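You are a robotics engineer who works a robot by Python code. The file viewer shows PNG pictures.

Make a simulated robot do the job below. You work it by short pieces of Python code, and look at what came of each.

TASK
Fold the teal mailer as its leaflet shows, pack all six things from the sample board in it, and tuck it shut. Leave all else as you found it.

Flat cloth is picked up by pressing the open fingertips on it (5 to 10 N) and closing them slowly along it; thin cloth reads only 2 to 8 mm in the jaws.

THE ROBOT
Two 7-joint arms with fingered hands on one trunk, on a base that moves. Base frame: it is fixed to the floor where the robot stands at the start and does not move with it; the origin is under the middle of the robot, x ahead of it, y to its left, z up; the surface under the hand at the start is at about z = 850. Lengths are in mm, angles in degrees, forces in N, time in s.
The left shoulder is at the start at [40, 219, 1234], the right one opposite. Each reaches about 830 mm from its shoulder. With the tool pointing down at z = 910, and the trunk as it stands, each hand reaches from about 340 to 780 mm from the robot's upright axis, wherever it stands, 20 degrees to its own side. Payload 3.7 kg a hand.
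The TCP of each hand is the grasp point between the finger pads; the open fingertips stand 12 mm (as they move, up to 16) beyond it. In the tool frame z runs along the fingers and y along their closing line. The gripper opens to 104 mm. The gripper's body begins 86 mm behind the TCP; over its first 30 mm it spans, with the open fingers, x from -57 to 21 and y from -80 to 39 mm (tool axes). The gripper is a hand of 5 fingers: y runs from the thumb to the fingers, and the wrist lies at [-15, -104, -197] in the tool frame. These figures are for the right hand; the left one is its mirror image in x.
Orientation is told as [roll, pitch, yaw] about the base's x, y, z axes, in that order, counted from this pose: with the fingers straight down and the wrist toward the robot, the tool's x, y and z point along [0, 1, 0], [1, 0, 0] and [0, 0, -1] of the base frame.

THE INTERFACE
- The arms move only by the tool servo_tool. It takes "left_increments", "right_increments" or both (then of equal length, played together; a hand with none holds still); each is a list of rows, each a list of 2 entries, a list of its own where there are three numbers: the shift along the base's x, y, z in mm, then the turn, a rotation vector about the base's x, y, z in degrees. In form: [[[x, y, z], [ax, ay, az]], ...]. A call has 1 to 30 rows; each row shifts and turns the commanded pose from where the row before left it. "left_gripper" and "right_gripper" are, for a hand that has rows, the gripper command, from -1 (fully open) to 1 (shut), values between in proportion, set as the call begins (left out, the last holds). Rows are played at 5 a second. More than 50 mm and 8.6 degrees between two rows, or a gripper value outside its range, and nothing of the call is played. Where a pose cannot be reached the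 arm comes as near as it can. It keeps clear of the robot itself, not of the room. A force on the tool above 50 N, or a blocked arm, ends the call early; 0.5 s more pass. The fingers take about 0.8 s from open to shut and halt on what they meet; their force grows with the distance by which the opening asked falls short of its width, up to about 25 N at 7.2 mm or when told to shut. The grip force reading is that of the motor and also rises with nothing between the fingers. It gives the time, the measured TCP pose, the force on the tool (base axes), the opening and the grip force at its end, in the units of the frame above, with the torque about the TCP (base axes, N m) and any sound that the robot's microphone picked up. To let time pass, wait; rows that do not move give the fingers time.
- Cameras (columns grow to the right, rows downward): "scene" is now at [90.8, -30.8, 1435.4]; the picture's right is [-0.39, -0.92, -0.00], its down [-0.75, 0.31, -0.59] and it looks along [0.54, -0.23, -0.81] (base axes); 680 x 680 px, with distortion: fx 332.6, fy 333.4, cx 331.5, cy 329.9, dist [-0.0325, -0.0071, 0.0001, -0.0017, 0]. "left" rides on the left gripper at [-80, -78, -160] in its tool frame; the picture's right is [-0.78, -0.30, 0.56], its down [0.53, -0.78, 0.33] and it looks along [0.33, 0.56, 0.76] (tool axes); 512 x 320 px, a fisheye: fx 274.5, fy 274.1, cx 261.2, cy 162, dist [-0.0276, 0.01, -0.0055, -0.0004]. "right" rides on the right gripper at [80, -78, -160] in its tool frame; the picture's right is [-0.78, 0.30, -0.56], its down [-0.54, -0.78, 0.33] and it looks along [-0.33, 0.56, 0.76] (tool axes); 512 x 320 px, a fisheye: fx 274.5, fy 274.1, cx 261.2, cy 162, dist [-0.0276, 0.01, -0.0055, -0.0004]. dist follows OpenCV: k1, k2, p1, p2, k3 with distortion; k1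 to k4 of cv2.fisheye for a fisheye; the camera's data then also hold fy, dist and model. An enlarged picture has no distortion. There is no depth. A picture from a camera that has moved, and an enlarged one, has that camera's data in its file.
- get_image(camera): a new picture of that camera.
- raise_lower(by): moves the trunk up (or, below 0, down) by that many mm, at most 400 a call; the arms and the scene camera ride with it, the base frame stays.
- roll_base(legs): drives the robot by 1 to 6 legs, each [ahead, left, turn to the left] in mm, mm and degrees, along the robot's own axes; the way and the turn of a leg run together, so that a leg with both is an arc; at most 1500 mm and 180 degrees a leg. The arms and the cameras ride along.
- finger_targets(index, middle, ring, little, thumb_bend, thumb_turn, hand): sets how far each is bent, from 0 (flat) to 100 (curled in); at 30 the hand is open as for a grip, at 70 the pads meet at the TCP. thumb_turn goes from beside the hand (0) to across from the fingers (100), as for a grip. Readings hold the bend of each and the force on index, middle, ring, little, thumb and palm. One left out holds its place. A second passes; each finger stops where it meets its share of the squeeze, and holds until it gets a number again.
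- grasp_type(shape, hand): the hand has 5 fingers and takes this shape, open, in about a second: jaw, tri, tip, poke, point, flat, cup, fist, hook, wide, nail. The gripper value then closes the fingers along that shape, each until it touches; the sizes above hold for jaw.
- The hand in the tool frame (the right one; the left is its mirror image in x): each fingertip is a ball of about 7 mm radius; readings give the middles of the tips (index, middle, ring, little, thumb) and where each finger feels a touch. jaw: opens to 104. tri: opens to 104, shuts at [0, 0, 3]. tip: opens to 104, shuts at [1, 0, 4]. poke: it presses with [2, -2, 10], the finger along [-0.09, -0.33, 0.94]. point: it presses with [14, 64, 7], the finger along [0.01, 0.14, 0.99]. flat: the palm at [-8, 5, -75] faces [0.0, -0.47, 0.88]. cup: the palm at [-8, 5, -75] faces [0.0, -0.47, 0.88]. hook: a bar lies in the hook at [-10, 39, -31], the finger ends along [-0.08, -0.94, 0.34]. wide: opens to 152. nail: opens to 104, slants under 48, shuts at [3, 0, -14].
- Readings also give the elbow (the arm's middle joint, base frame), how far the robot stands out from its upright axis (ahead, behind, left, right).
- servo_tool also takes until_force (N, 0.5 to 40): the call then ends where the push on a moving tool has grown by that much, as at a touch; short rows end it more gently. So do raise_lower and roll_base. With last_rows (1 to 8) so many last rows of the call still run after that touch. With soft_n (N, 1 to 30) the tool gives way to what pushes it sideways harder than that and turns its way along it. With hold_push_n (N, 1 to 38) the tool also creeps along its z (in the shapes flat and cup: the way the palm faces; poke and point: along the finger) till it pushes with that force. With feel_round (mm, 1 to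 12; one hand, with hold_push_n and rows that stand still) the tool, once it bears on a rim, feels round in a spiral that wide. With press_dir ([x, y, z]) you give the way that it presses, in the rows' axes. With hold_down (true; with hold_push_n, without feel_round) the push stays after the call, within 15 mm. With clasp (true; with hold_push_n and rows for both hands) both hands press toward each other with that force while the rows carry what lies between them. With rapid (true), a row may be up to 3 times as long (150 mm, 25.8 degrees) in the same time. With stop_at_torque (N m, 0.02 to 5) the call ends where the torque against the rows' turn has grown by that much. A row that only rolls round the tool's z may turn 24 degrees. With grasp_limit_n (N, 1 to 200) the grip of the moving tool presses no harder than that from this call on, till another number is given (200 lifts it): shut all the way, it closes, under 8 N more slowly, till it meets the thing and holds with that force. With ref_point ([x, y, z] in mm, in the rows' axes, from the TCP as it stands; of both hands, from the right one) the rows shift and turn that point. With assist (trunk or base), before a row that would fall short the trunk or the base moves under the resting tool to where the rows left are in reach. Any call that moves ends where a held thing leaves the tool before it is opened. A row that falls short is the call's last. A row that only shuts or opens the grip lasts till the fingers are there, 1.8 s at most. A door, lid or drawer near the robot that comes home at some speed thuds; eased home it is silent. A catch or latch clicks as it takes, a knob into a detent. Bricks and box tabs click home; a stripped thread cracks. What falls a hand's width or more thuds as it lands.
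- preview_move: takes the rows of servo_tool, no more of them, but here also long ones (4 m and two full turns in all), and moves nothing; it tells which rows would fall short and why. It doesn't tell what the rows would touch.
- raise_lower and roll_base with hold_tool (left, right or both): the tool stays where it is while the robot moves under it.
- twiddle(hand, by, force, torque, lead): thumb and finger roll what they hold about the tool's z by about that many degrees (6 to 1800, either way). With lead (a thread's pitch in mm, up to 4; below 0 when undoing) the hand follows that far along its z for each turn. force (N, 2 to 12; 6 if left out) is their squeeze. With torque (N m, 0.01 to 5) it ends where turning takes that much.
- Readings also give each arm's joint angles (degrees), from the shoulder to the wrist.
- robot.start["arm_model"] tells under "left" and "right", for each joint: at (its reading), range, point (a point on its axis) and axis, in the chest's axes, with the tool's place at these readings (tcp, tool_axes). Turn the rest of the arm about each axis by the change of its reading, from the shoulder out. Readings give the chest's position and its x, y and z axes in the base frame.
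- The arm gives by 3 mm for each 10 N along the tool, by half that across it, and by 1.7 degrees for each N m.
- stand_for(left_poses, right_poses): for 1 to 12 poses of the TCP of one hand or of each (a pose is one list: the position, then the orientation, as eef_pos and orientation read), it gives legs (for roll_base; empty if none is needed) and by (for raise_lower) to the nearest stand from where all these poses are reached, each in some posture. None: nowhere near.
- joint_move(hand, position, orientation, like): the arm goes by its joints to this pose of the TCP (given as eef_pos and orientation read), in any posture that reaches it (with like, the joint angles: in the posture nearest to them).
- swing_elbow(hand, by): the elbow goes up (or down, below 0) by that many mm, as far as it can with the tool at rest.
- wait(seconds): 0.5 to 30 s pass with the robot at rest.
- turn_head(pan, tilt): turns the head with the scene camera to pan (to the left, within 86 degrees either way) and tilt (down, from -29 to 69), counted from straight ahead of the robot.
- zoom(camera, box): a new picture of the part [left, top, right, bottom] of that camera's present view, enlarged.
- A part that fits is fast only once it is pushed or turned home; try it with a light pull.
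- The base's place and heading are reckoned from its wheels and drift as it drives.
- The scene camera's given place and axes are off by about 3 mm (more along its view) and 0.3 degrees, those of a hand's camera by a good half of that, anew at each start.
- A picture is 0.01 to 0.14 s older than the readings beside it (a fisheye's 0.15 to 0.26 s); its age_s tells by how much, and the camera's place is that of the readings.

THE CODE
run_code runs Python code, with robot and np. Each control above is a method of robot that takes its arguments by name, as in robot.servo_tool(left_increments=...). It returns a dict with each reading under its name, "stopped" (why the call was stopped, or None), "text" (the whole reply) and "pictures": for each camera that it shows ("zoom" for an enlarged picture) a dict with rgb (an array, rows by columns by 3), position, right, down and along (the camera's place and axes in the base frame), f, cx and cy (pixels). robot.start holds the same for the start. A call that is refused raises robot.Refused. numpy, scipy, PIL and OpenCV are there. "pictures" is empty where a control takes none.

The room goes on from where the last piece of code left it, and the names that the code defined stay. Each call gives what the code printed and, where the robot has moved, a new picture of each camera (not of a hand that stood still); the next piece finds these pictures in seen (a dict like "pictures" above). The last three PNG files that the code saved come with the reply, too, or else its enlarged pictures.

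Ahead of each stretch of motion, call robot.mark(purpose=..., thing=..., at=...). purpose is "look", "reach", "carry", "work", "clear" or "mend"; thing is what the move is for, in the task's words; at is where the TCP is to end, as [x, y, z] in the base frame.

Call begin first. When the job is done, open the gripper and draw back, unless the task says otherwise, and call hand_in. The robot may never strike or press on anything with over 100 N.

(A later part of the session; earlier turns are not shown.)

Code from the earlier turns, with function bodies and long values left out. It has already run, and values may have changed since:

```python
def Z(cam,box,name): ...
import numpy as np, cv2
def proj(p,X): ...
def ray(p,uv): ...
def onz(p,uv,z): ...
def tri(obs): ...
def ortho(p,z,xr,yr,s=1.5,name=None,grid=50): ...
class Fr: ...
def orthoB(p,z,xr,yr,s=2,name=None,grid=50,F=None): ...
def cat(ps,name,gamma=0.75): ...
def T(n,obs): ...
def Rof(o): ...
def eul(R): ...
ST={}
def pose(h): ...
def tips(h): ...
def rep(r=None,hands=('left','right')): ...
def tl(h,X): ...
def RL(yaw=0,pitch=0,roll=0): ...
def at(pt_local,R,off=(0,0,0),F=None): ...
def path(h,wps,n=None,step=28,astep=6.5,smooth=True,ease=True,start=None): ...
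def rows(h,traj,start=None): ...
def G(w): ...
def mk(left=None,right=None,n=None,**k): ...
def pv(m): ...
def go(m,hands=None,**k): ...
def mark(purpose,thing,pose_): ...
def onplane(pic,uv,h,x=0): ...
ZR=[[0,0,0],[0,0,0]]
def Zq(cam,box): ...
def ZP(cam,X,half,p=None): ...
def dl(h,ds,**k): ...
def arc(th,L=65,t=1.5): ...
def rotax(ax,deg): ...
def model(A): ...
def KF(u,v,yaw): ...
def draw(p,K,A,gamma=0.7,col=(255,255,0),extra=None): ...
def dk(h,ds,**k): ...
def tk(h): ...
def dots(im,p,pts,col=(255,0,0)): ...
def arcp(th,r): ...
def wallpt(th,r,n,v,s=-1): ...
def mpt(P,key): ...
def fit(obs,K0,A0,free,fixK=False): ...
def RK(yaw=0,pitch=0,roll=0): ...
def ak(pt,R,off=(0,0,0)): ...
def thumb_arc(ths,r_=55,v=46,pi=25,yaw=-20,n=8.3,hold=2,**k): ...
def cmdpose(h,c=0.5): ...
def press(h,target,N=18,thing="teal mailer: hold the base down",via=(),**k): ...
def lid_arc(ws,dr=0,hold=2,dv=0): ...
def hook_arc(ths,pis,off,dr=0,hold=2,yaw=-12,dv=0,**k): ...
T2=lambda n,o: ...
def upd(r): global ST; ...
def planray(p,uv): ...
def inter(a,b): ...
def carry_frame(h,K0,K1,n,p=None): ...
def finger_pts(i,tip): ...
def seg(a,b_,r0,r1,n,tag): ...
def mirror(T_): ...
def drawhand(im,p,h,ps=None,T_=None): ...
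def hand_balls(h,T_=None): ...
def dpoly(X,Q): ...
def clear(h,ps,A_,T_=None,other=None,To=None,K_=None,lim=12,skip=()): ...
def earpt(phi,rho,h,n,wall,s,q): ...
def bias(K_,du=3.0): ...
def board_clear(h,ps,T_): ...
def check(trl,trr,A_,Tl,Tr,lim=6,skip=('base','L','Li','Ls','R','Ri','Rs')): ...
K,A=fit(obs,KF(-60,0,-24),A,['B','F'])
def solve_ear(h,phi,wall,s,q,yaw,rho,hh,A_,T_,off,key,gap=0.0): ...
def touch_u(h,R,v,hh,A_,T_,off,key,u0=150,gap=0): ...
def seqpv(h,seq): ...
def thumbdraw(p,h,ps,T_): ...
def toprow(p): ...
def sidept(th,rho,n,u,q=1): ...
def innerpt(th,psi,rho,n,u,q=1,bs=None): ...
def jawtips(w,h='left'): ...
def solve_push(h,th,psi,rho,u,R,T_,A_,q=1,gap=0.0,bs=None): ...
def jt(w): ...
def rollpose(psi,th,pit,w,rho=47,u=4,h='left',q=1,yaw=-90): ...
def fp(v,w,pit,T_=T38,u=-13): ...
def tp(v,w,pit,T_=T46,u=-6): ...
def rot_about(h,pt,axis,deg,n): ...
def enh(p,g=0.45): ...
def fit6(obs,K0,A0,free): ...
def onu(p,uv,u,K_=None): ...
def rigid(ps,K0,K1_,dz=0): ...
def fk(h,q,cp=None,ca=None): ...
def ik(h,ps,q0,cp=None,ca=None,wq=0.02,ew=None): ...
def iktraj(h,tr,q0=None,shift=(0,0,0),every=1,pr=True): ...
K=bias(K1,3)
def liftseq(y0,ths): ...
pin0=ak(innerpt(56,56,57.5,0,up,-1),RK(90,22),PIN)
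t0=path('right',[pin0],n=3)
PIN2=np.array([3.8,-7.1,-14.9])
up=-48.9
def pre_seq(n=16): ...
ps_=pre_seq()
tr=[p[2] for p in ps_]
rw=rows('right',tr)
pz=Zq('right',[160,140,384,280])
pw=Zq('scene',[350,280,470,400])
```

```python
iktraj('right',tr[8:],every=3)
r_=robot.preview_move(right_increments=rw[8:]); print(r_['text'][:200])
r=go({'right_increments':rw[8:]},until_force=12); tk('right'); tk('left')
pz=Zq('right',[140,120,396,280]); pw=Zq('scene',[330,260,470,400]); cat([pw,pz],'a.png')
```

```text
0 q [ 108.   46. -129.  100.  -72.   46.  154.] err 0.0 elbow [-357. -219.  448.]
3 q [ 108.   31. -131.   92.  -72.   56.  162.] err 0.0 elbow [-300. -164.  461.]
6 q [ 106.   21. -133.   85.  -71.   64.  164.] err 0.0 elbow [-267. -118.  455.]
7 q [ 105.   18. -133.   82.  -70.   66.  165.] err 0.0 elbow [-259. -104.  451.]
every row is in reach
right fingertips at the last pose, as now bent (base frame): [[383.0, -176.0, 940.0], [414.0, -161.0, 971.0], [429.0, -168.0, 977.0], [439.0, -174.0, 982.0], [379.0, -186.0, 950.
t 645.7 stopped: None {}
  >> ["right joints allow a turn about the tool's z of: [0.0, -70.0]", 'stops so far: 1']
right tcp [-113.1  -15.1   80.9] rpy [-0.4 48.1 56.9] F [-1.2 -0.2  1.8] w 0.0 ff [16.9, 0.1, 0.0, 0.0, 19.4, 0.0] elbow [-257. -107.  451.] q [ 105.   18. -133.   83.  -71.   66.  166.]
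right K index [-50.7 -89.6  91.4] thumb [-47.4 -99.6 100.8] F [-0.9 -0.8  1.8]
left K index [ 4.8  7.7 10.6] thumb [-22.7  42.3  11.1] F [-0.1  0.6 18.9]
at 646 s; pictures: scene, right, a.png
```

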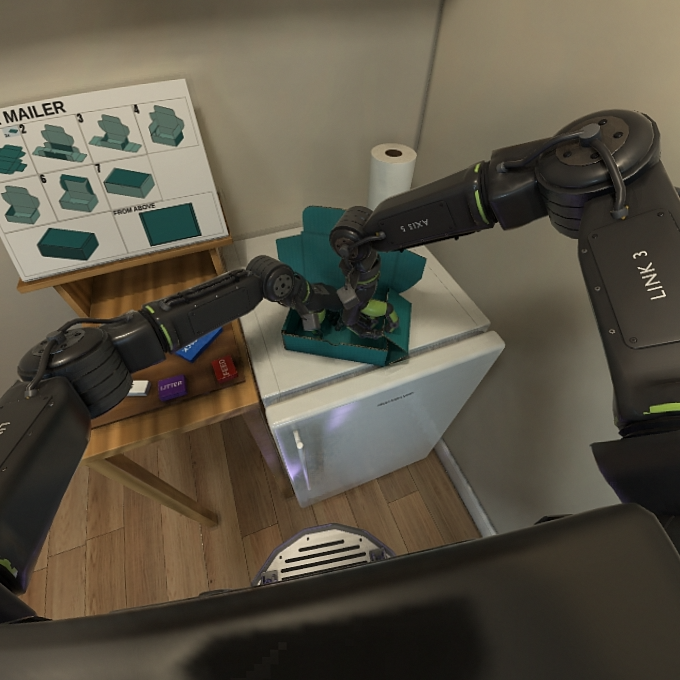

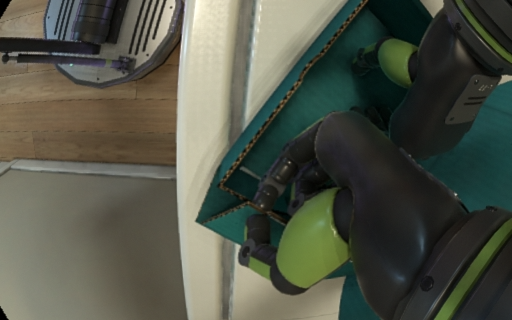

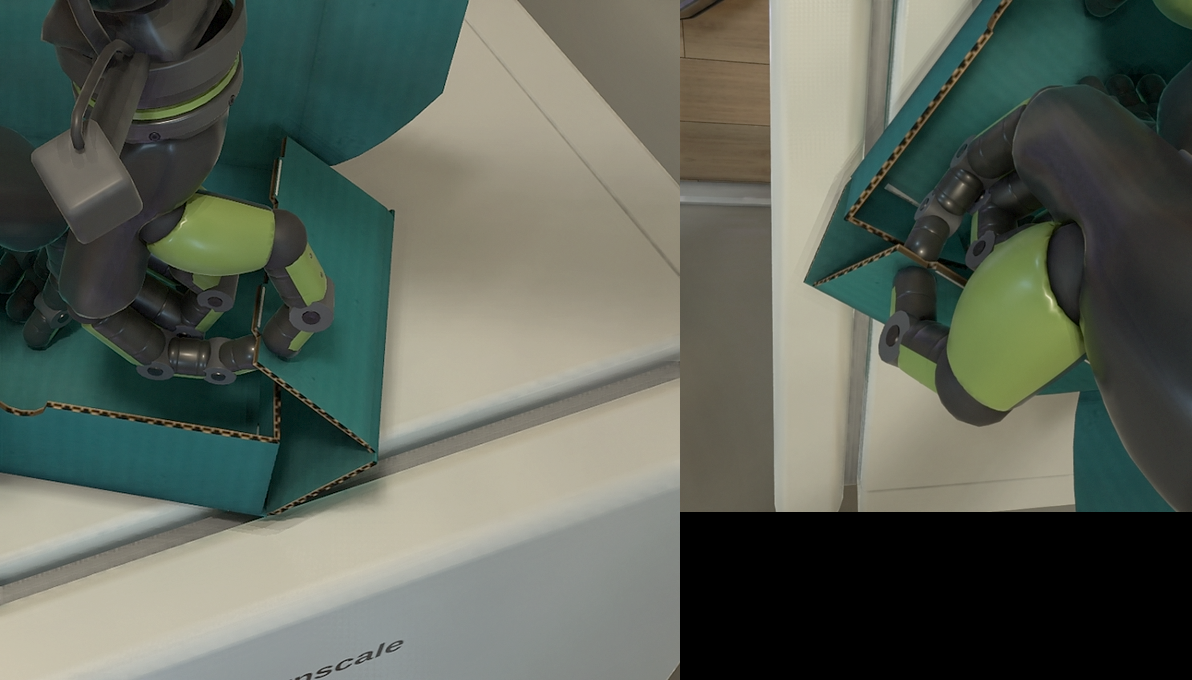

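```python
w1=ak(innerpt(52,122,62,0,up,-1),RK(90,-36),PIN2); w2=ak(innerpt(46,104,70,-4,up+4,-1),RK(90,-22),PIN2); w3=ak((-30,-150,146),RK(90,-14),PIN2); w4=ak((-8,-200,148),RK(90,-10))
tr=path('right',[w1,w2,w3,w4]); iktraj('right',tr,every=3)
mark("reach","right inner wall: fingers onto its outer face",w4)
r=go({'right_increments':rows('right',tr)},right_gripper=G(40),grasp_limit_n=200); tk('right')
r=robot.grasp_type(shape='jaw',hand='right'); rep(r,['right']); tk('right')
pw=Zq('scene',[330,260,470,400]); pr=robot.get_image(camera='right')['pictures']['right']; pl=robot.get_image(camera='left')['pictures']['left']
cat([pw,cv2.resize(pr['rgb'],None,fx=2,fy=2)],'a.png')
```

```text
0 q [ 105.   21. -133.   85.  -72.   64.  165.] err 0.0 elbow [-268. -119.  454.]
3 q [ 108.   34. -131.   94.  -73.   55.  161.] err 0.0 elbow [-310. -176.  459.]
6 q [ 109.   50. -126.   99.  -68.   50.  148.] err 0.0 elbow [-378. -233.  447.]
9 q [ 110.   60. -123.   97.  -63.   54.  136.] err 0.0 elbow [-421. -256.  438.]
10 q [ 110.   62. -123.   96.  -62.   55.  133.] err 0.0 elbow [-433. -261.  434.]
t 648.5 stopped: None {}
  >> ["right joints allow a turn about the tool's z of: [20.0, -320.0]", 'stops so far: 1']
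right tcp [-134.2 -118.8  147.6] rpy [ 0. 10. 58.] F [ 0.3 -0.6 -0.6] w 41.1 ff [0.0, 0.1, 0.1, 0.0, 0.0, 0.1] elbow [-429. -262.  433.] q [ 110.   62. -122.   97.  -63.   55.  134.]
right K index [  -8.8 -170.1  157.3] thumb [  -9.9 -223.6  167.2] F [ 0.5 -0.3 -0.6]
t 649.4 stopped: None {}
  >> ['stops so far: 1']
right tcp [-134.1 -118.6  147.4] rpy [ 0.  10.1 58. ] F [ 0.2 -0.4  0.6] w 94.4 ff [0.0, 0.0, 0.0, 0.1, 0.0, 0.0] elbow [-430. -264.  433.] q [ 110.   62. -122.   97.  -63.   55.  134.]
right K index [ -13.8 -143.   134. ] thumb [  -8.1 -257.9  155.7] F [ 0.4 -0.2  0.6]
at 651 s; pictures: scene, right, a.png
```

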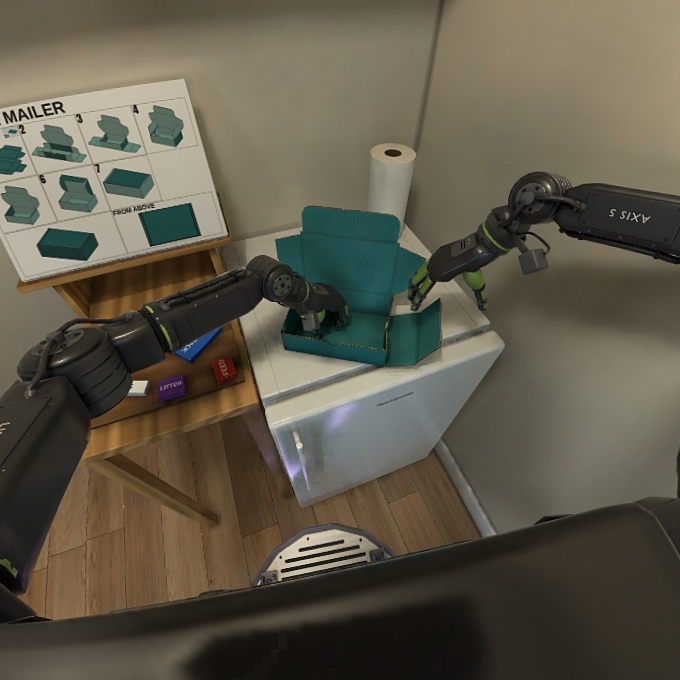

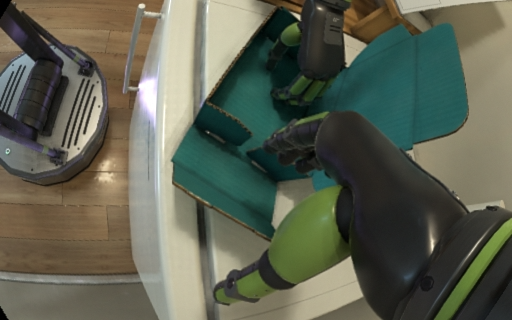

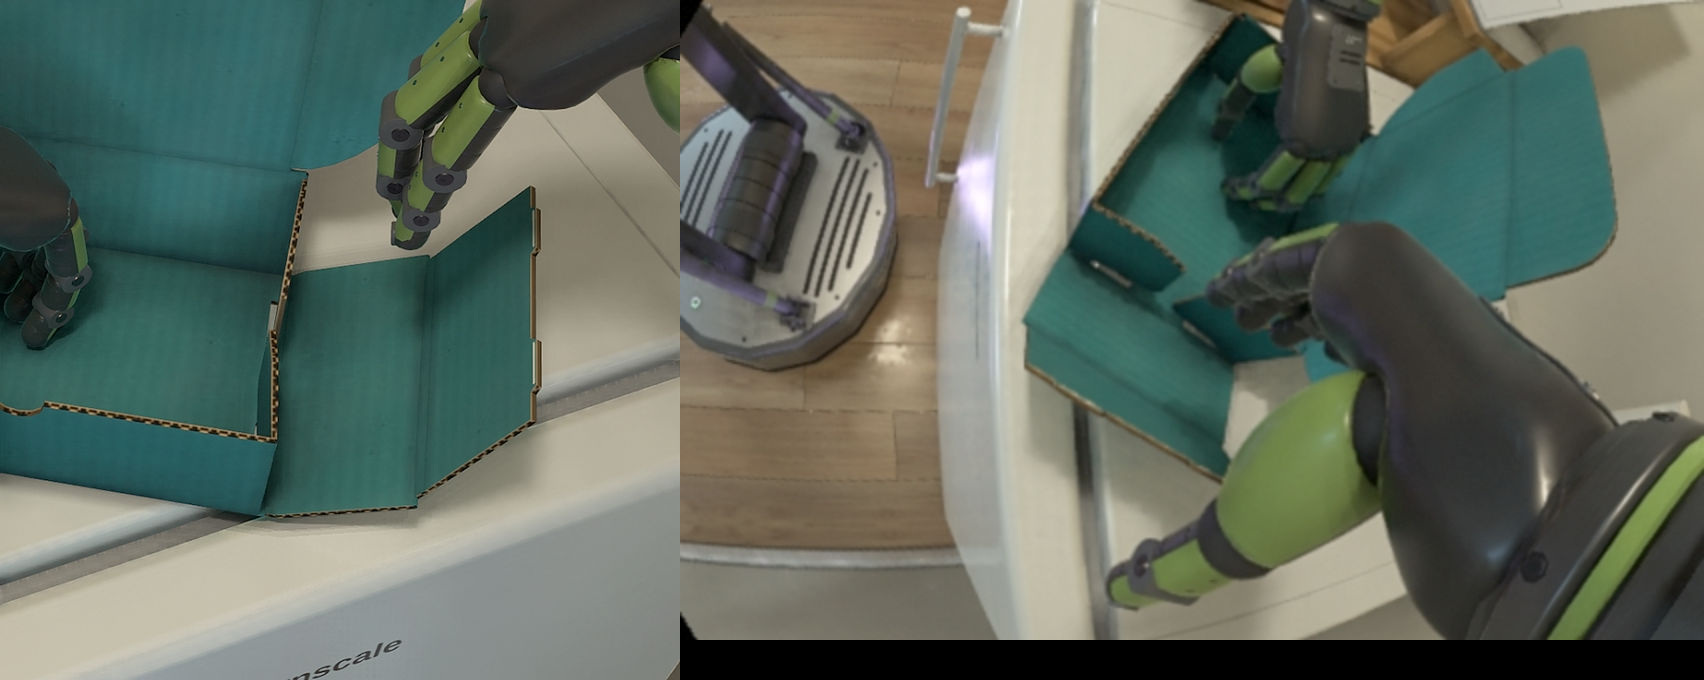

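```python
Ks=bias(K,-3)
for uv,u in(((417,507),-70),((535,421),-63.5),((531,187),63.5),((430,256),70),((265,517),-70),((275,440),-75)):
    print(uv,np.round(onu(pw,uv,u,Ks),1))
obs=[(pw,(417,507),('R',1)),(pw,(430,256),('R',2)),(pw,(533,421),('Ri',1)),(pw,(531,187),('Ri',10)),(pw,(275,440),('F',1)),(pw,(305,171),('B',1))]
K2,A2=fit(obs,Ks,dict(A,R=22,Rs=20,Ri=20),['R','Ri'])
cat([draw(pw,K2,A2),cv2.resize(draw(pr,K,A2),None,fx=2,fy=2)],'a.png',1)
```

```text
(417, 507) [ -70.  -168.3   28.3]
(535, 421) [ -63.5 -200.2   90. ]
(531, 187) [  63.5 -198.6   87.7]
(430, 256) [  70.  -167.6   27.9]
(265, 517) [ -70. -109.    1.]
(275, 440) [ -75.  -105.4   65.6]
K [-24.2  47.2 -32. ] {'R': 21.5, 'Ri': 23.6} res [0.5 0.5 0.3 1.  0.6 0.3]
at 651 s; pictures: a.png
```

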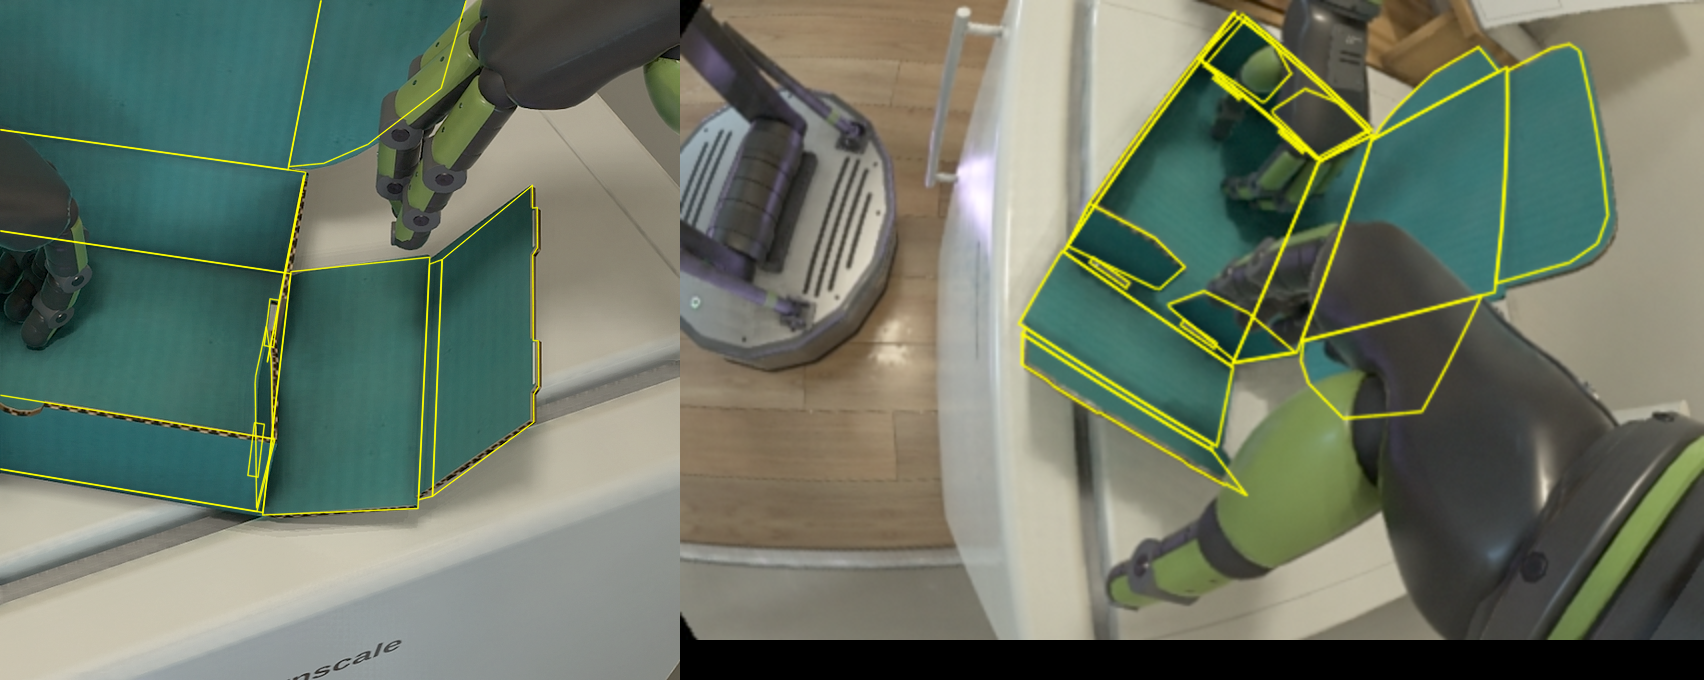

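```python
K=bias(K2,3); A.update(R=21.5,Rs=20,Ri=23.6)
def jr(w):
    T_=jawtips(w,'right'); T_[:,1]-=np.sign(T_[:,1])*0.7; T_[:,2]=[3.9,4.2,0.7,-12.6,2.3]; return T_
T44=jr(44)
def rp(th,psi,rho,pit,T_=T44,u=4,gap=0.0):
    bs=min(88,(psi-th)*0.5) if psi-th<170 else 85
    ps,n,tag,Ae=solve_push('right',th,psi,rho,u,RK(90,pit),T_,A,q=-1,gap=gap,bs=bs); return ps,n,tag,Ae
sch=[(21.5,65,52,12),(40,94,52,10),(55,119,52,8),(68,143,50,8),(78,163,49,13),(83,180,48,18),(85,195,48,11),(86,210,48,2)]
PS=[]
for th,psi,rho,pit in sch:
    ps,n,tag,Ae=rp(th,psi,rho,pit); PS.append(ps); t=K.l(T44@ps[1].T+ps[0])
    print(th,psi,'n',n,tag,'mid',np.round(t[1]),'thumb',np.round(t[4]),clear('right',ps,Ae,T44,lim=9,skip=('base',)))
b0=(PS[0][0]+K.R@np.array([0,-9,0]),PS[0][1]); b1=(b0[0]+K.R@np.array([0,-3,38]),b0[1])
tr0=path('right',[b1,b0]); 
for p in tr0[::2]: print(np.round(K.l(p[0])),clear('right',p,A,T44,lim=9,skip=('base',)))
iktraj('right',tr0[::3]+PS)
```

```text
21.5 65 n 25.75 ring2 mid [   4. -216.   60.] thumb [  -7. -273.   50.] {'Ri': ('ring2', 0)}
40 94 n 15.25 ring2 mid [   4. -173.   96.] thumb [  -7. -229.   88.] {'Ri': ('ring2', 0)}
55 119 n 8.75 middle3 mid [   4. -131.  106.] thumb [  -7. -188.  100.] {'Ri': ('middle3', 0)}
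68 143 n 9.25 middle3 mid [   4. -101.  102.] thumb [  -7. -158.   96.] {'Ri': ('middle3', 0)}
78 163 n 9.5 middle3 mid [  4. -80.  93.] thumb [  -7. -136.   82.] {'Ri': ('middle3', 0)}
83 180 n 9.5 middle3 mid [  4. -70.  81.] thumb [  -7. -125.   65.] {'R': ('thumb3', 1), 'Rs': ('thumb3', 1), 'Ri': ('middle3', 0)}
85 195 n 9.5 middle3 mid [  4. -66.  69.] thumb [  -7. -122.   60.] {'R': ('thumb3', 1), 'Rs': ('thumb3', 4), 'Ri': ('middle3', 0)}
86 210 n 9.25 middle3 mid [  4. -66.  58.] thumb [  -7. -123.   58.] {'R': ('thumb3', 4), 'Rs': ('thumb3', 6), 'Ri': ('middle3', 0)}
[  -8. -214.  144.] {}
[  -7. -245.  124.] {}
[  -7. -257.   91.] {}
[  -7. -254.   58.] {'Ri': ('ring2', 8)}
0 q [ 108.   66. -121.   96.  -60.   54.  128.] err 0.0 elbow [-449. -269.  424.]
1 q [  96.   75. -117.   90.  -40.   51.  100.] err 0.0 elbow [-495. -281.  389.]
2 q [  85.   73. -114.   84.  -29.   48.   86.] err 0.0 elbow [-482. -279.  370.]
3 q [  86.   72. -115.   85.  -30.   47.   87.] err 0.0 elbow [-478. -278.  370.]
4 q [  94.   69. -117.   91.  -37.   44.  101.] err 0.0 elbow [-462. -275.  387.]
5 q [  98.   63. -119.   93.  -41.   40.  110.] err 0.0 elbow [-433. -266.  398.]
6 q [  97.   59. -120.   93.  -42.   37.  113.] err 0.0 elbow [-411. -258.  399.]
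7 q [  90.   58. -115.   91.  -36.   34.  106.] err 0.0 elbow [-405. -255.  380.]
8 q [  82.   58. -108.   88.  -30.   33.   97.] err 0.0 elbow [-406. -254.  356.]
9 q [  89.   54. -117.   89.  -37.   31.  107.] err 0.0 elbow [-385. -245.  375.]
10 q [  97.   48. -127.   89.  -44.   31.  119.] err 0.0 elbow [-358. -228.  403.]
at 651 s; pictures: none, as the robot has not moved
```

```python
mark("work","roll the right inner wall over the ears",PS[3])
mid=rp(30,79,52,11)[0]
tr=path('right',[b1,(b0[0]+K.R@np.array([0,0,6]),b0[1]),PS[0],mid,PS[1],PS[2],PS[3]],step=16)
print(len(tr))
r=go({'right_increments':rows('right',tr)},right_gripper=G(44)); tk('right'); tk('left'); print(ST['right_fingertips'],ST.get('right_touch'))
pw=Zq('scene',[330,260,470,400]); pr=robot.get_image(camera='right')['pictures']['right']; pl=robot.get_image(camera='left')['pictures']['left']
Ae=dict(A,R=68,Rs=38,Ri=37)
cat([draw(pw,bias(K,-3),Ae),cv2.resize(draw(pr,K,Ae),None,fx=2,fy=2)],'a.png',1)
```

```text
21
t 656.5 stopped: None {}
  >> ["right joints allow a turn about the tool's z of: [20.0, -310.0]", 'stops so far: 1']
right tcp [-96.8 -62.5 102.3] rpy [-0.2 -8.3 57.7] F [-1.1 -0.3  0.6] w 45.3 ff [0.5, 0.5, 0.0, 0.1, 0.1, 0.1] elbow [-413. -262.  400.] q [  99.   60. -121.   94.  -42.   36.  113.]
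right K index [ -12.6 -102.9  102.4] thumb [  -7.  -161.6   95. ] F [-0.7 -0.8  0.6]
left K index [ 5.9  6.7 10.6] thumb [-21.3  41.5  11.1] F [ 0.3  1.3 17.3]
[[6.3, 28.8, 4.1], [-11.7, 30.4, 4.0], [-27.4, 30.4, 0.3], [-43.2, 31.5, -12.0], [0.3, -30.3, 3.0]] [[9.0, 30.4, 12.2], [-6.8, 36.4, 8.1], None, None, None]
at 656 s; pictures: scene, right, a.png
```

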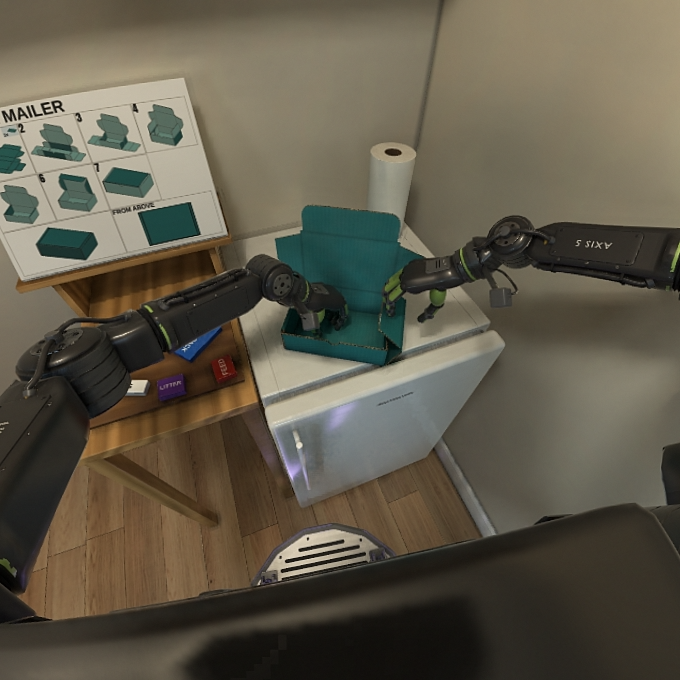

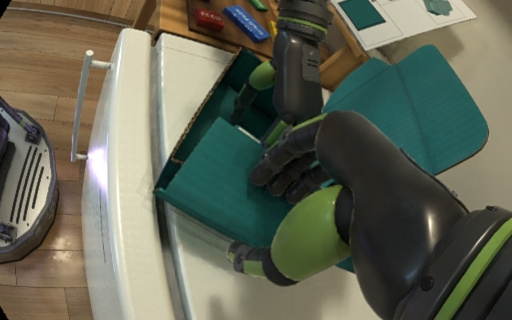

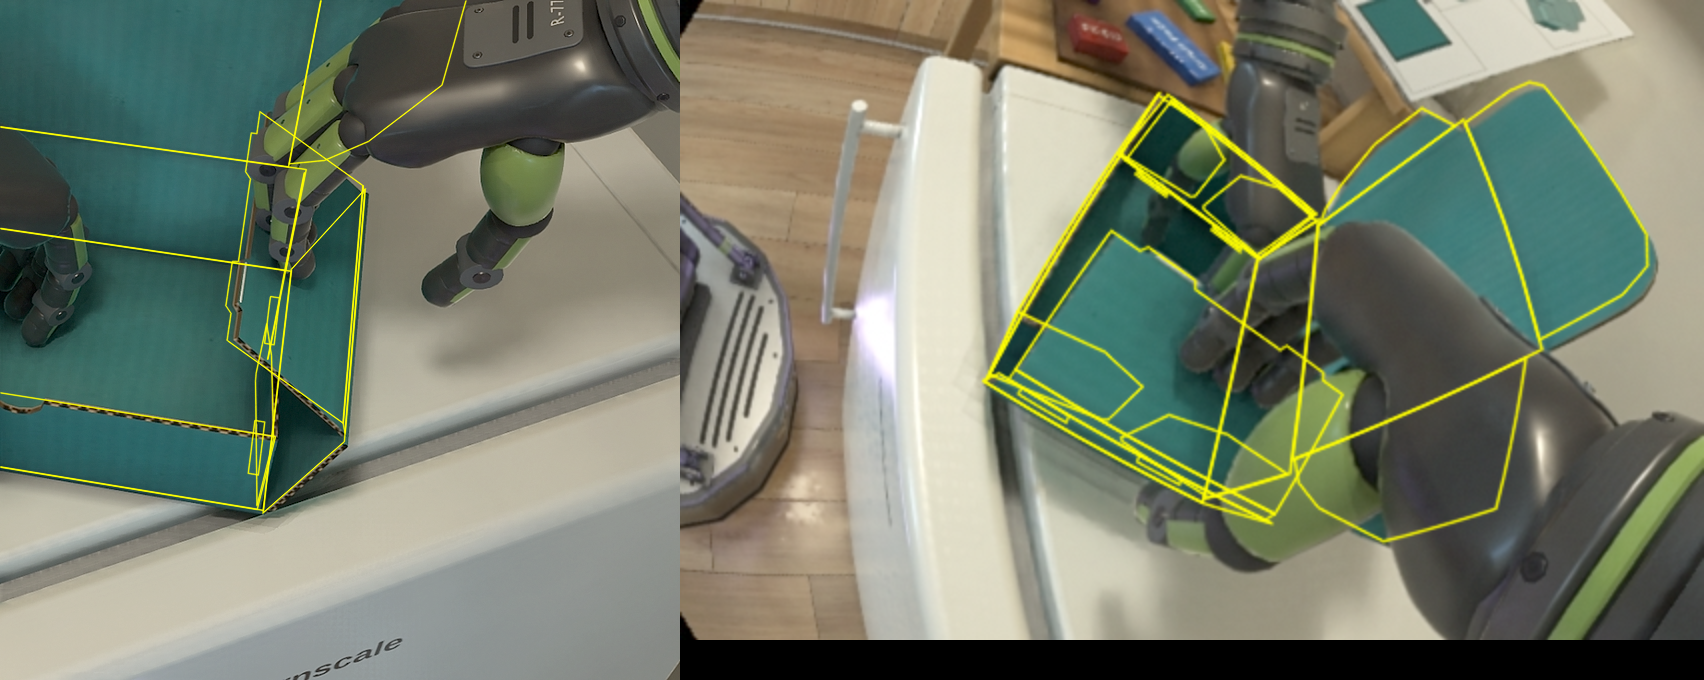

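```python
T44=np.array([[6.3,28.8,4.1],[-11.7,29.5,4.2],[-27.4,30.4,0.3],[-43.2,31.5,-12.0],[0.3,-30.3,3.0]])
sch=[(78,163,49,13),(82,180,48,18),(84,196,47,12)]
PS=[]
for th,psi,rho,pit in sch:
    ps,n,tag,Ae=rp(th,psi,rho,pit,T44); PS.append(ps); t=K.l(T44@ps[1].T+ps[0])
    print(th,psi,'n',n,tag,'mid',np.round(t[1]),'thumb',np.round(t[4]),clear('right',ps,Ae,T44,lim=9,skip=('base',)))
tr=path('right',PS,n=10)
r=go({'right_increments':rows('right',tr)},until_force=9); tk('right'); tk('left'); print(ST.get('right_touch'))
pw=Zq('scene',[330,280,440,390]); pl=Zq('left',[190,0,400,132])
cat([draw(pw,bias(K,-3),Ae),cv2.resize(pl['rgb'],None,fx=2,fy=2)],'a.png',0.8)
```

```text
78 163 n 9.5 middle3 mid [  4. -80.  93.] thumb [  -8. -139.   80.] {'Ri': ('middle3', 0)}
82 180 n 9.5 index3 mid [  4. -71.  81.] thumb [  -8. -128.   64.] {'R': ('thumb3', 4), 'Rs': ('thumb3', 4), 'Ri': ('index3', 0)}
84 196 n 9.75 index3 mid [  4. -68.  69.] thumb [  -8. -127.   58.] {'R': ('thumb3', 5), 'Rs': ('thumb3', 8), 'Ri': ('index3', 0)}
t 659.5 stopped: None {}
  >> ["right joints allow a turn about the tool's z of: [30.0, -330.0]", 'stops so far: 1']
right tcp [-79.  -32.2  67.9] rpy [ -0.2 -11.7  58.1] F [0.9 0.4 3.6] w 44.2 ff [0.0, 3.3, 0.1, 0.0, 0.1, 0.0] elbow [-388. -250.  375.] q [  90.   55. -117.   90.  -36.   31.  106.]
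right K index [-13.8 -67.8  69.7] thumb [  -7.7 -125.9   58.8] F [0.5 0.8 3.6]
left K index [ 5.9  6.7 10.6] thumb [-21.3  41.5  11.1] F [-0.8  1.  17.8]
[None, [-9.8, 28.3, 12.2], None, None, None]
at 659 s; pictures: scene, right, a.png
```

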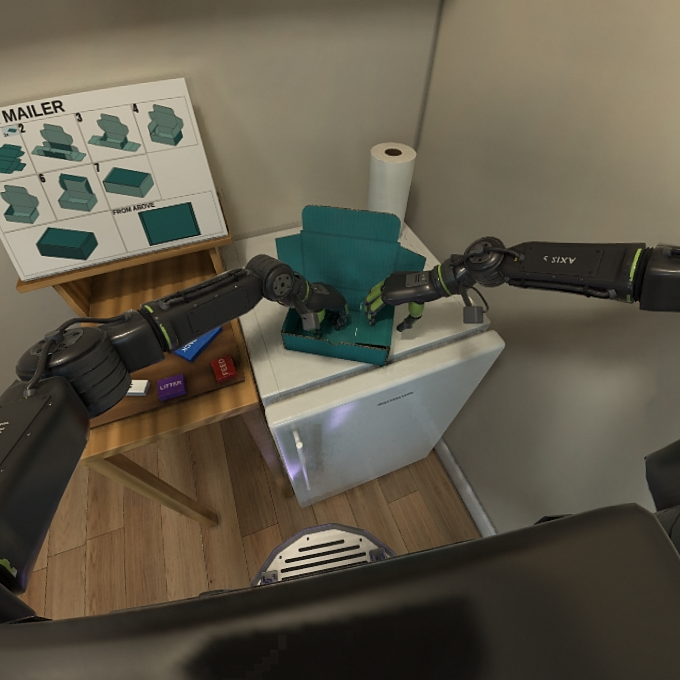

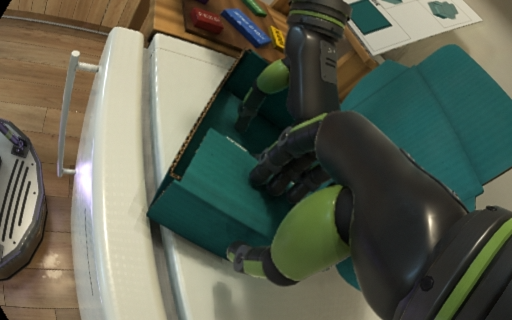

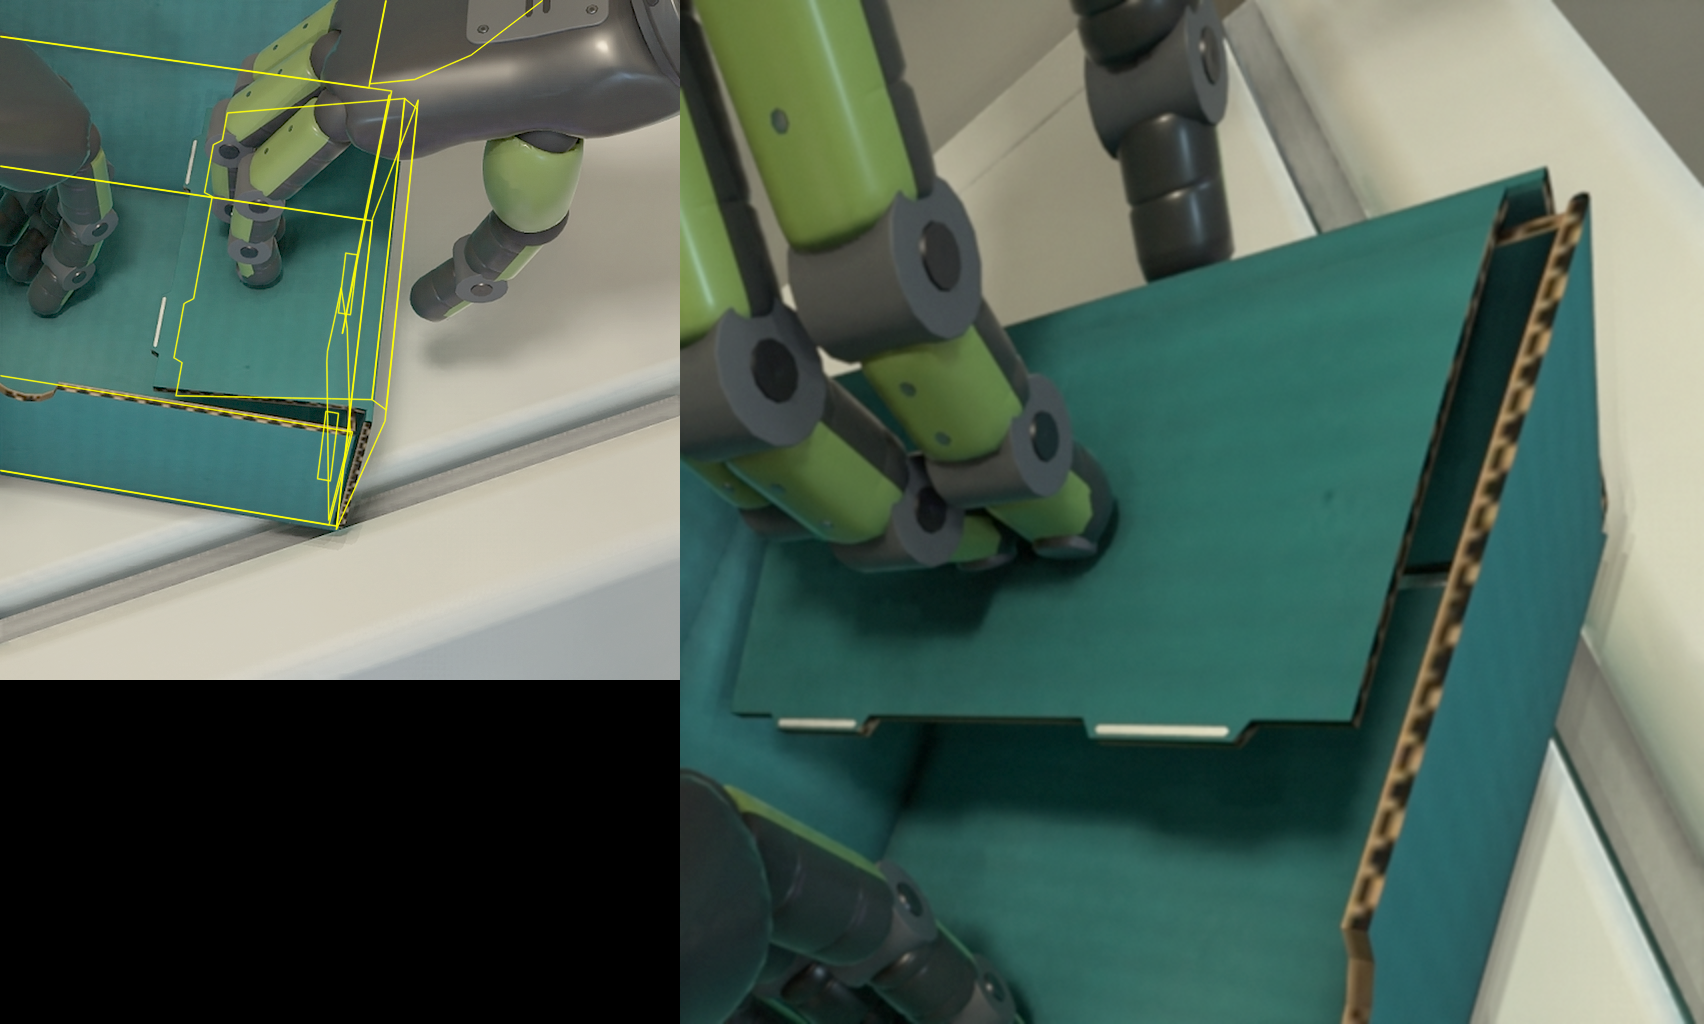

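```python
Ks=bias(K,-3)
for uv,u in(((369,423),-70),((156,388),-63.5),((341,527),-70),((352,433),-75.5),((363,411),-65.7)):
    print(uv,np.round(onu(pw,uv,u,Ks),1))
print(np.round(K.l(tips('right')),1))
for th,psi in((88,196),(89,198),(90,198)):
    print(th,psi,np.round(innerpt(th,psi,69.5,0,-63.5,-1,bs=(psi-th)/2),1),np.round(innerpt(th,psi,42,9.5,0,-1,bs=(psi-th)/2),1))
```

```text
(369, 423) [ -70.  -110.    65.5]
(156, 388) [-63.5 -42.5  57.2]
(341, 527) [ -70.  -109.1    4.3]
(352, 433) [ -75.5 -105.1   66.5]
(363, 411) [ -65.7 -107.8   65.4]
[[ -13.8  -67.8   69.7]
 [   4.2  -66.3   70.2]
 [  19.9  -67.    73.9]
 [  35.7  -68.4   86.2]
 [  -7.7 -125.9   58.8]]
88 196 [-63.5 -44.2  53.7] [  0.  -68.   70.4]
89 198 [-63.5 -43.6  51.5] [  0.  -66.8  69. ]
90 198 [-63.5 -42.4  51.5] [  0.  -65.6  69. ]
at 659 s; pictures: none, as the robot has not moved
```

```python
T34=jr(34); T34[4,1]-=0.6
PS=[]
for th,psi,rho,pit in [(87.5,203,42,6),(87.5,216,42,-2)]:
    ps,n,tag,Ae=rp(th,psi,rho,pit,T34); PS.append(ps); t=K.l(T34@ps[1].T+ps[0])
    print(th,psi,'n',n,tag,'mid',np.round(t[1]),'thumb',np.round(t[4]),clear('right',ps,Ae,T34,lim=9,skip=('base',)))
tr=path('right',PS,n=6)
r=go({'right_increments':rows('right',tr)},right_gripper=G(34),until_force=10); tk('right'); print(ST['right_fingertips'],ST.get('right_touch'))
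pw=Zq('scene',[330,280,440,390]); pl=Zq('left',[190,0,400,132])
cat([draw(pw,bias(K,-3),Ae),cv2.resize(pl['rgb'],None,fx=2,fy=2)],'a.png',0.8)
```

```text
87.5 203 n 9.25 middle3 mid [  4. -69.  65.] thumb [  -7. -117.   62.] {'R': ('thumb3', -2), 'Rs': ('thumb3', 0), 'Ri': ('middle3', 0)}
87.5 216 n 9.25 middle3 mid [  4. -71.  57.] thumb [  -7. -118.   60.] {'R': ('thumb3', 0), 'Rs': ('thumb3', 2), 'Ri': ('middle3', 0)}
t 661.1 stopped: None {}
  >> ["right joints allow a turn about the tool's z of: [10.0, -320.0]", 'stops so far: 1']
right tcp [-77.6 -29.4  63.4] rpy [ 0.1  1.9 58. ] F [ 0.3 -0.4  4.4] w 32.2 ff [0.1, 3.4, 0.0, 0.0, 0.5, 0.0] elbow [-348. -220.  412.] q [ 100.   46. -129.   90.  -48.   32.  126.]
right K index [-13.5 -72.4  59.5] thumb [  -7.9 -117.9   61.6] F [ 0.5 -0.1  4.4]
[[5.7, 21.5, 3.2], [-11.8, 22.2, 2.3], [-27.3, 18.8, 0.8], [-43.5, 19.9, -11.7], [0.1, -24.1, 2.6]] [None, [-12.3, 20.3, 10.9], None, None, [0.1, -16.1, 2.3]]
at 661 s; pictures: scene, right, a.png
```

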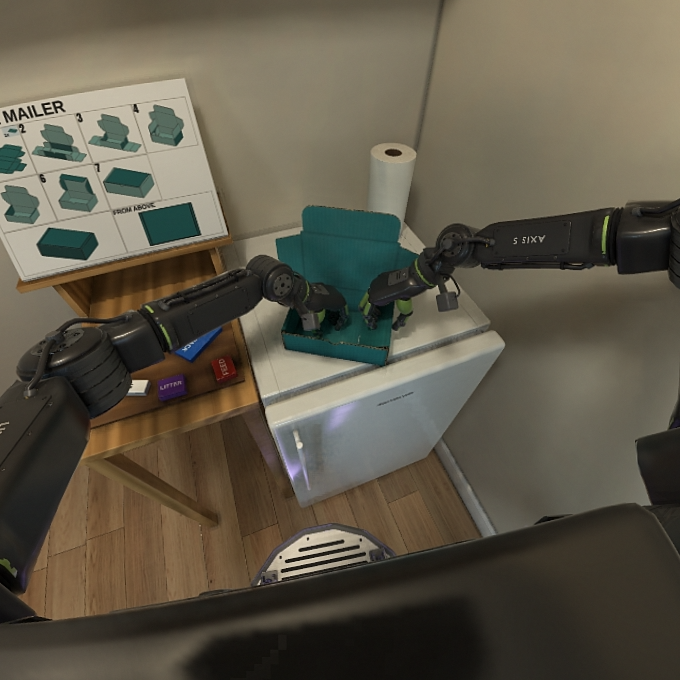

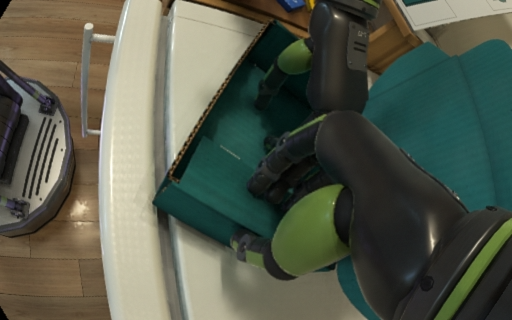

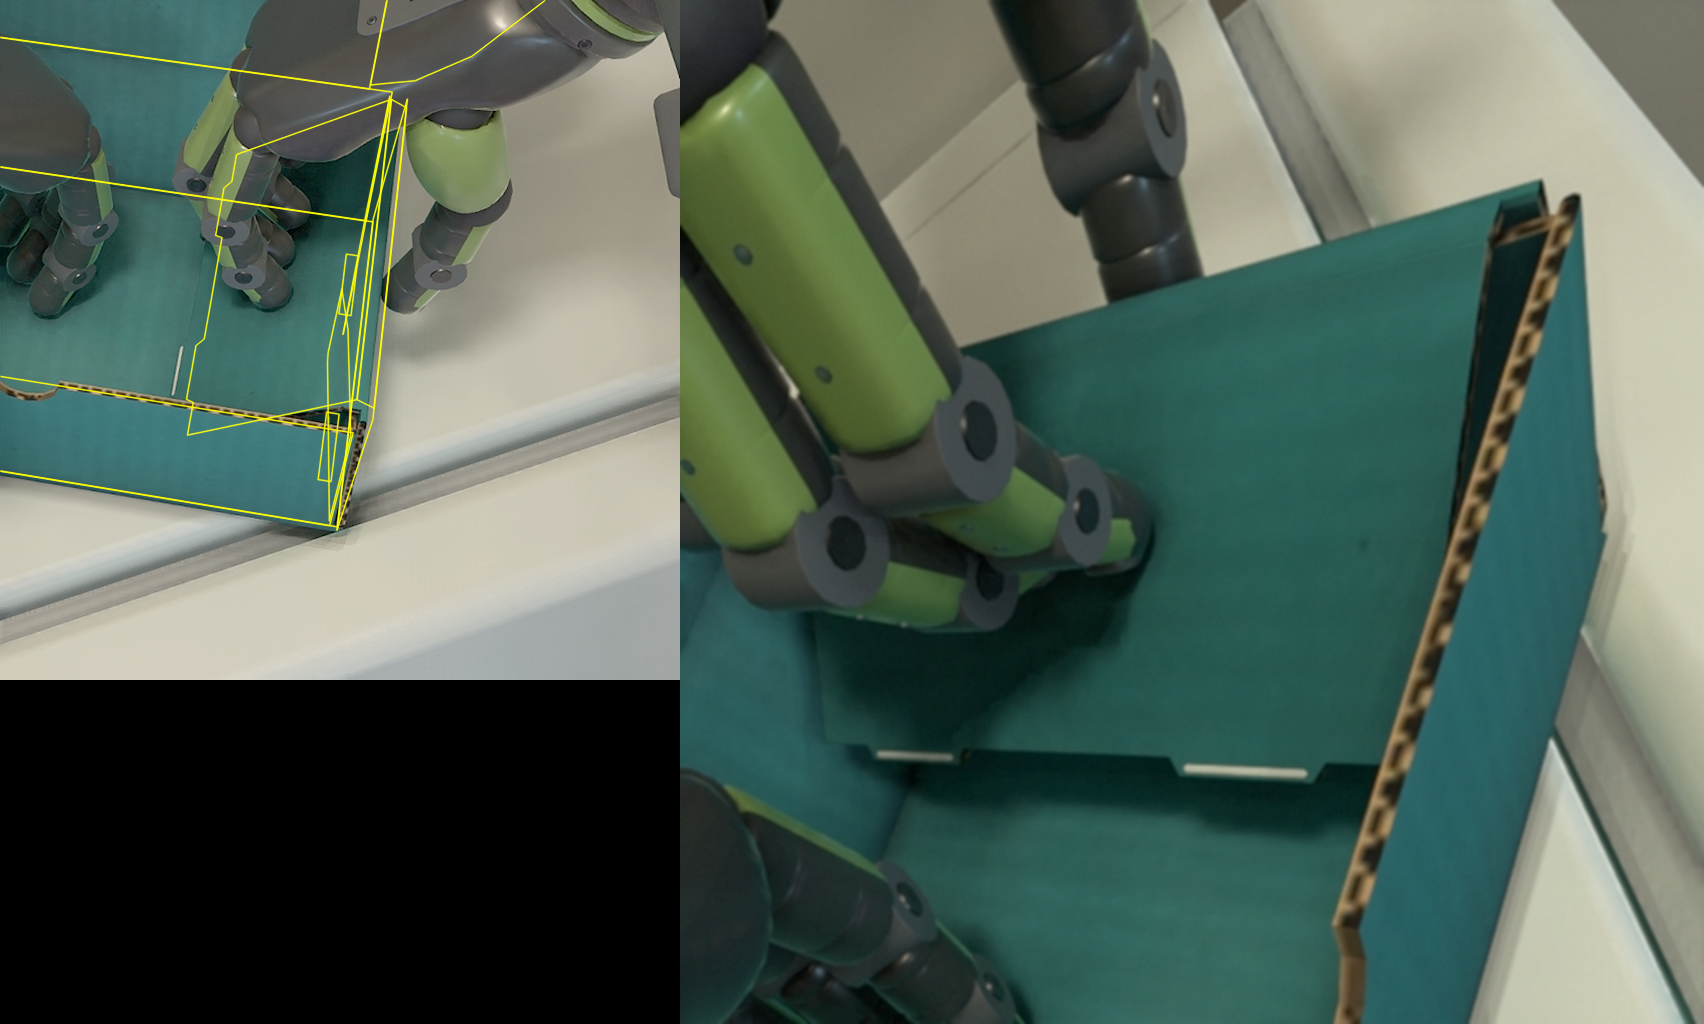

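```python
T22=jr(22); T22[:4,1]-=0.5; T22[4,1]-=0.3; T22[:,2]-=[0.6,1.4,0,0,0]
PS=[]
for th,psi,rho,pit in [(87,224,41,-5),(87,238,41,-10)]:
    ps,n,tag,Ae=rp(th,psi,rho,pit,T22); t=K.l(T22@ps[1].T+ps[0])
    ps=(ps[0]+K.R@np.array([0,-119.3-t[4,1],0]),ps[1]); t=K.l(T22@ps[1].T+ps[0]); PS.append(ps)
    print(th,psi,'n',n,tag,'mid',np.round(t[1]),'thumb',np.round(t[4]),clear('right',ps,Ae,T22,lim=9,skip=('base',)))
tr=path('right',PS,n=6)
r=go({'right_increments':rows('right',tr)},right_gripper=G(22),until_force=10); tk('right'); print(ST['right_fingertips'],ST.get('right_touch'))
pw=Zq('scene',[330,280,440,390]); pl=Zq('left',[190,0,400,132])
cat([draw(pw,bias(K,-3),Ae),cv2.resize(pl['rgb'],None,fx=2,fy=2)],'a.png',0.8)
```

```text
87 224 n 9.5 index3 mid [  4. -84.  53.] thumb [  -7. -119.   56.] {'FR': ('index3', 4), 'BR': ('middle3', 9), 'R': ('thumb3', 1), 'Rs': ('thumb3', 3), 'Ri': ('index3', -8)}
87 238 n 9.25 index3 mid [  4. -85.  45.] thumb [  -7. -119.   51.] {'FR': ('index3', 4), 'BR': ('middle3', 8), 'R': ('thumb3', 1), 'Rs': ('thumb3', 4), 'Ri': ('index3', -5)}
t 662.9 stopped: None {}
  >> ["right joints allow a turn about the tool's z of: [10.0, -320.0]", 'stops so far: 1']
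right tcp [-79.  -34.7  50.1] rpy [ 0.3  9.9 58.1] F [ 0.5 -0.1  3.9] w 26.3 ff [3.5, 0.1, 0.4, 0.0, 1.4, 0.0] elbow [-333. -209.  410.] q [  99.   42. -128.   88.  -59.   37.  137.]
right K index [-13.2 -81.8  43.6] thumb [  -5.7 -117.    50.8] F [0.5 0.2 3.9]
[[7.0, 18.1, 3.5], [-12.0, 21.2, 3.0], [-27.4, 17.2, 1.1], [-42.3, 18.1, -11.8], [-0.4, -17.9, 2.4]] [[5.6, 13.9, 6.6], None, [-26.8, 11.7, 5.2], None, [-0.5, -10.6, 1.0]]
at 663 s; pictures: scene, right, a.png
```

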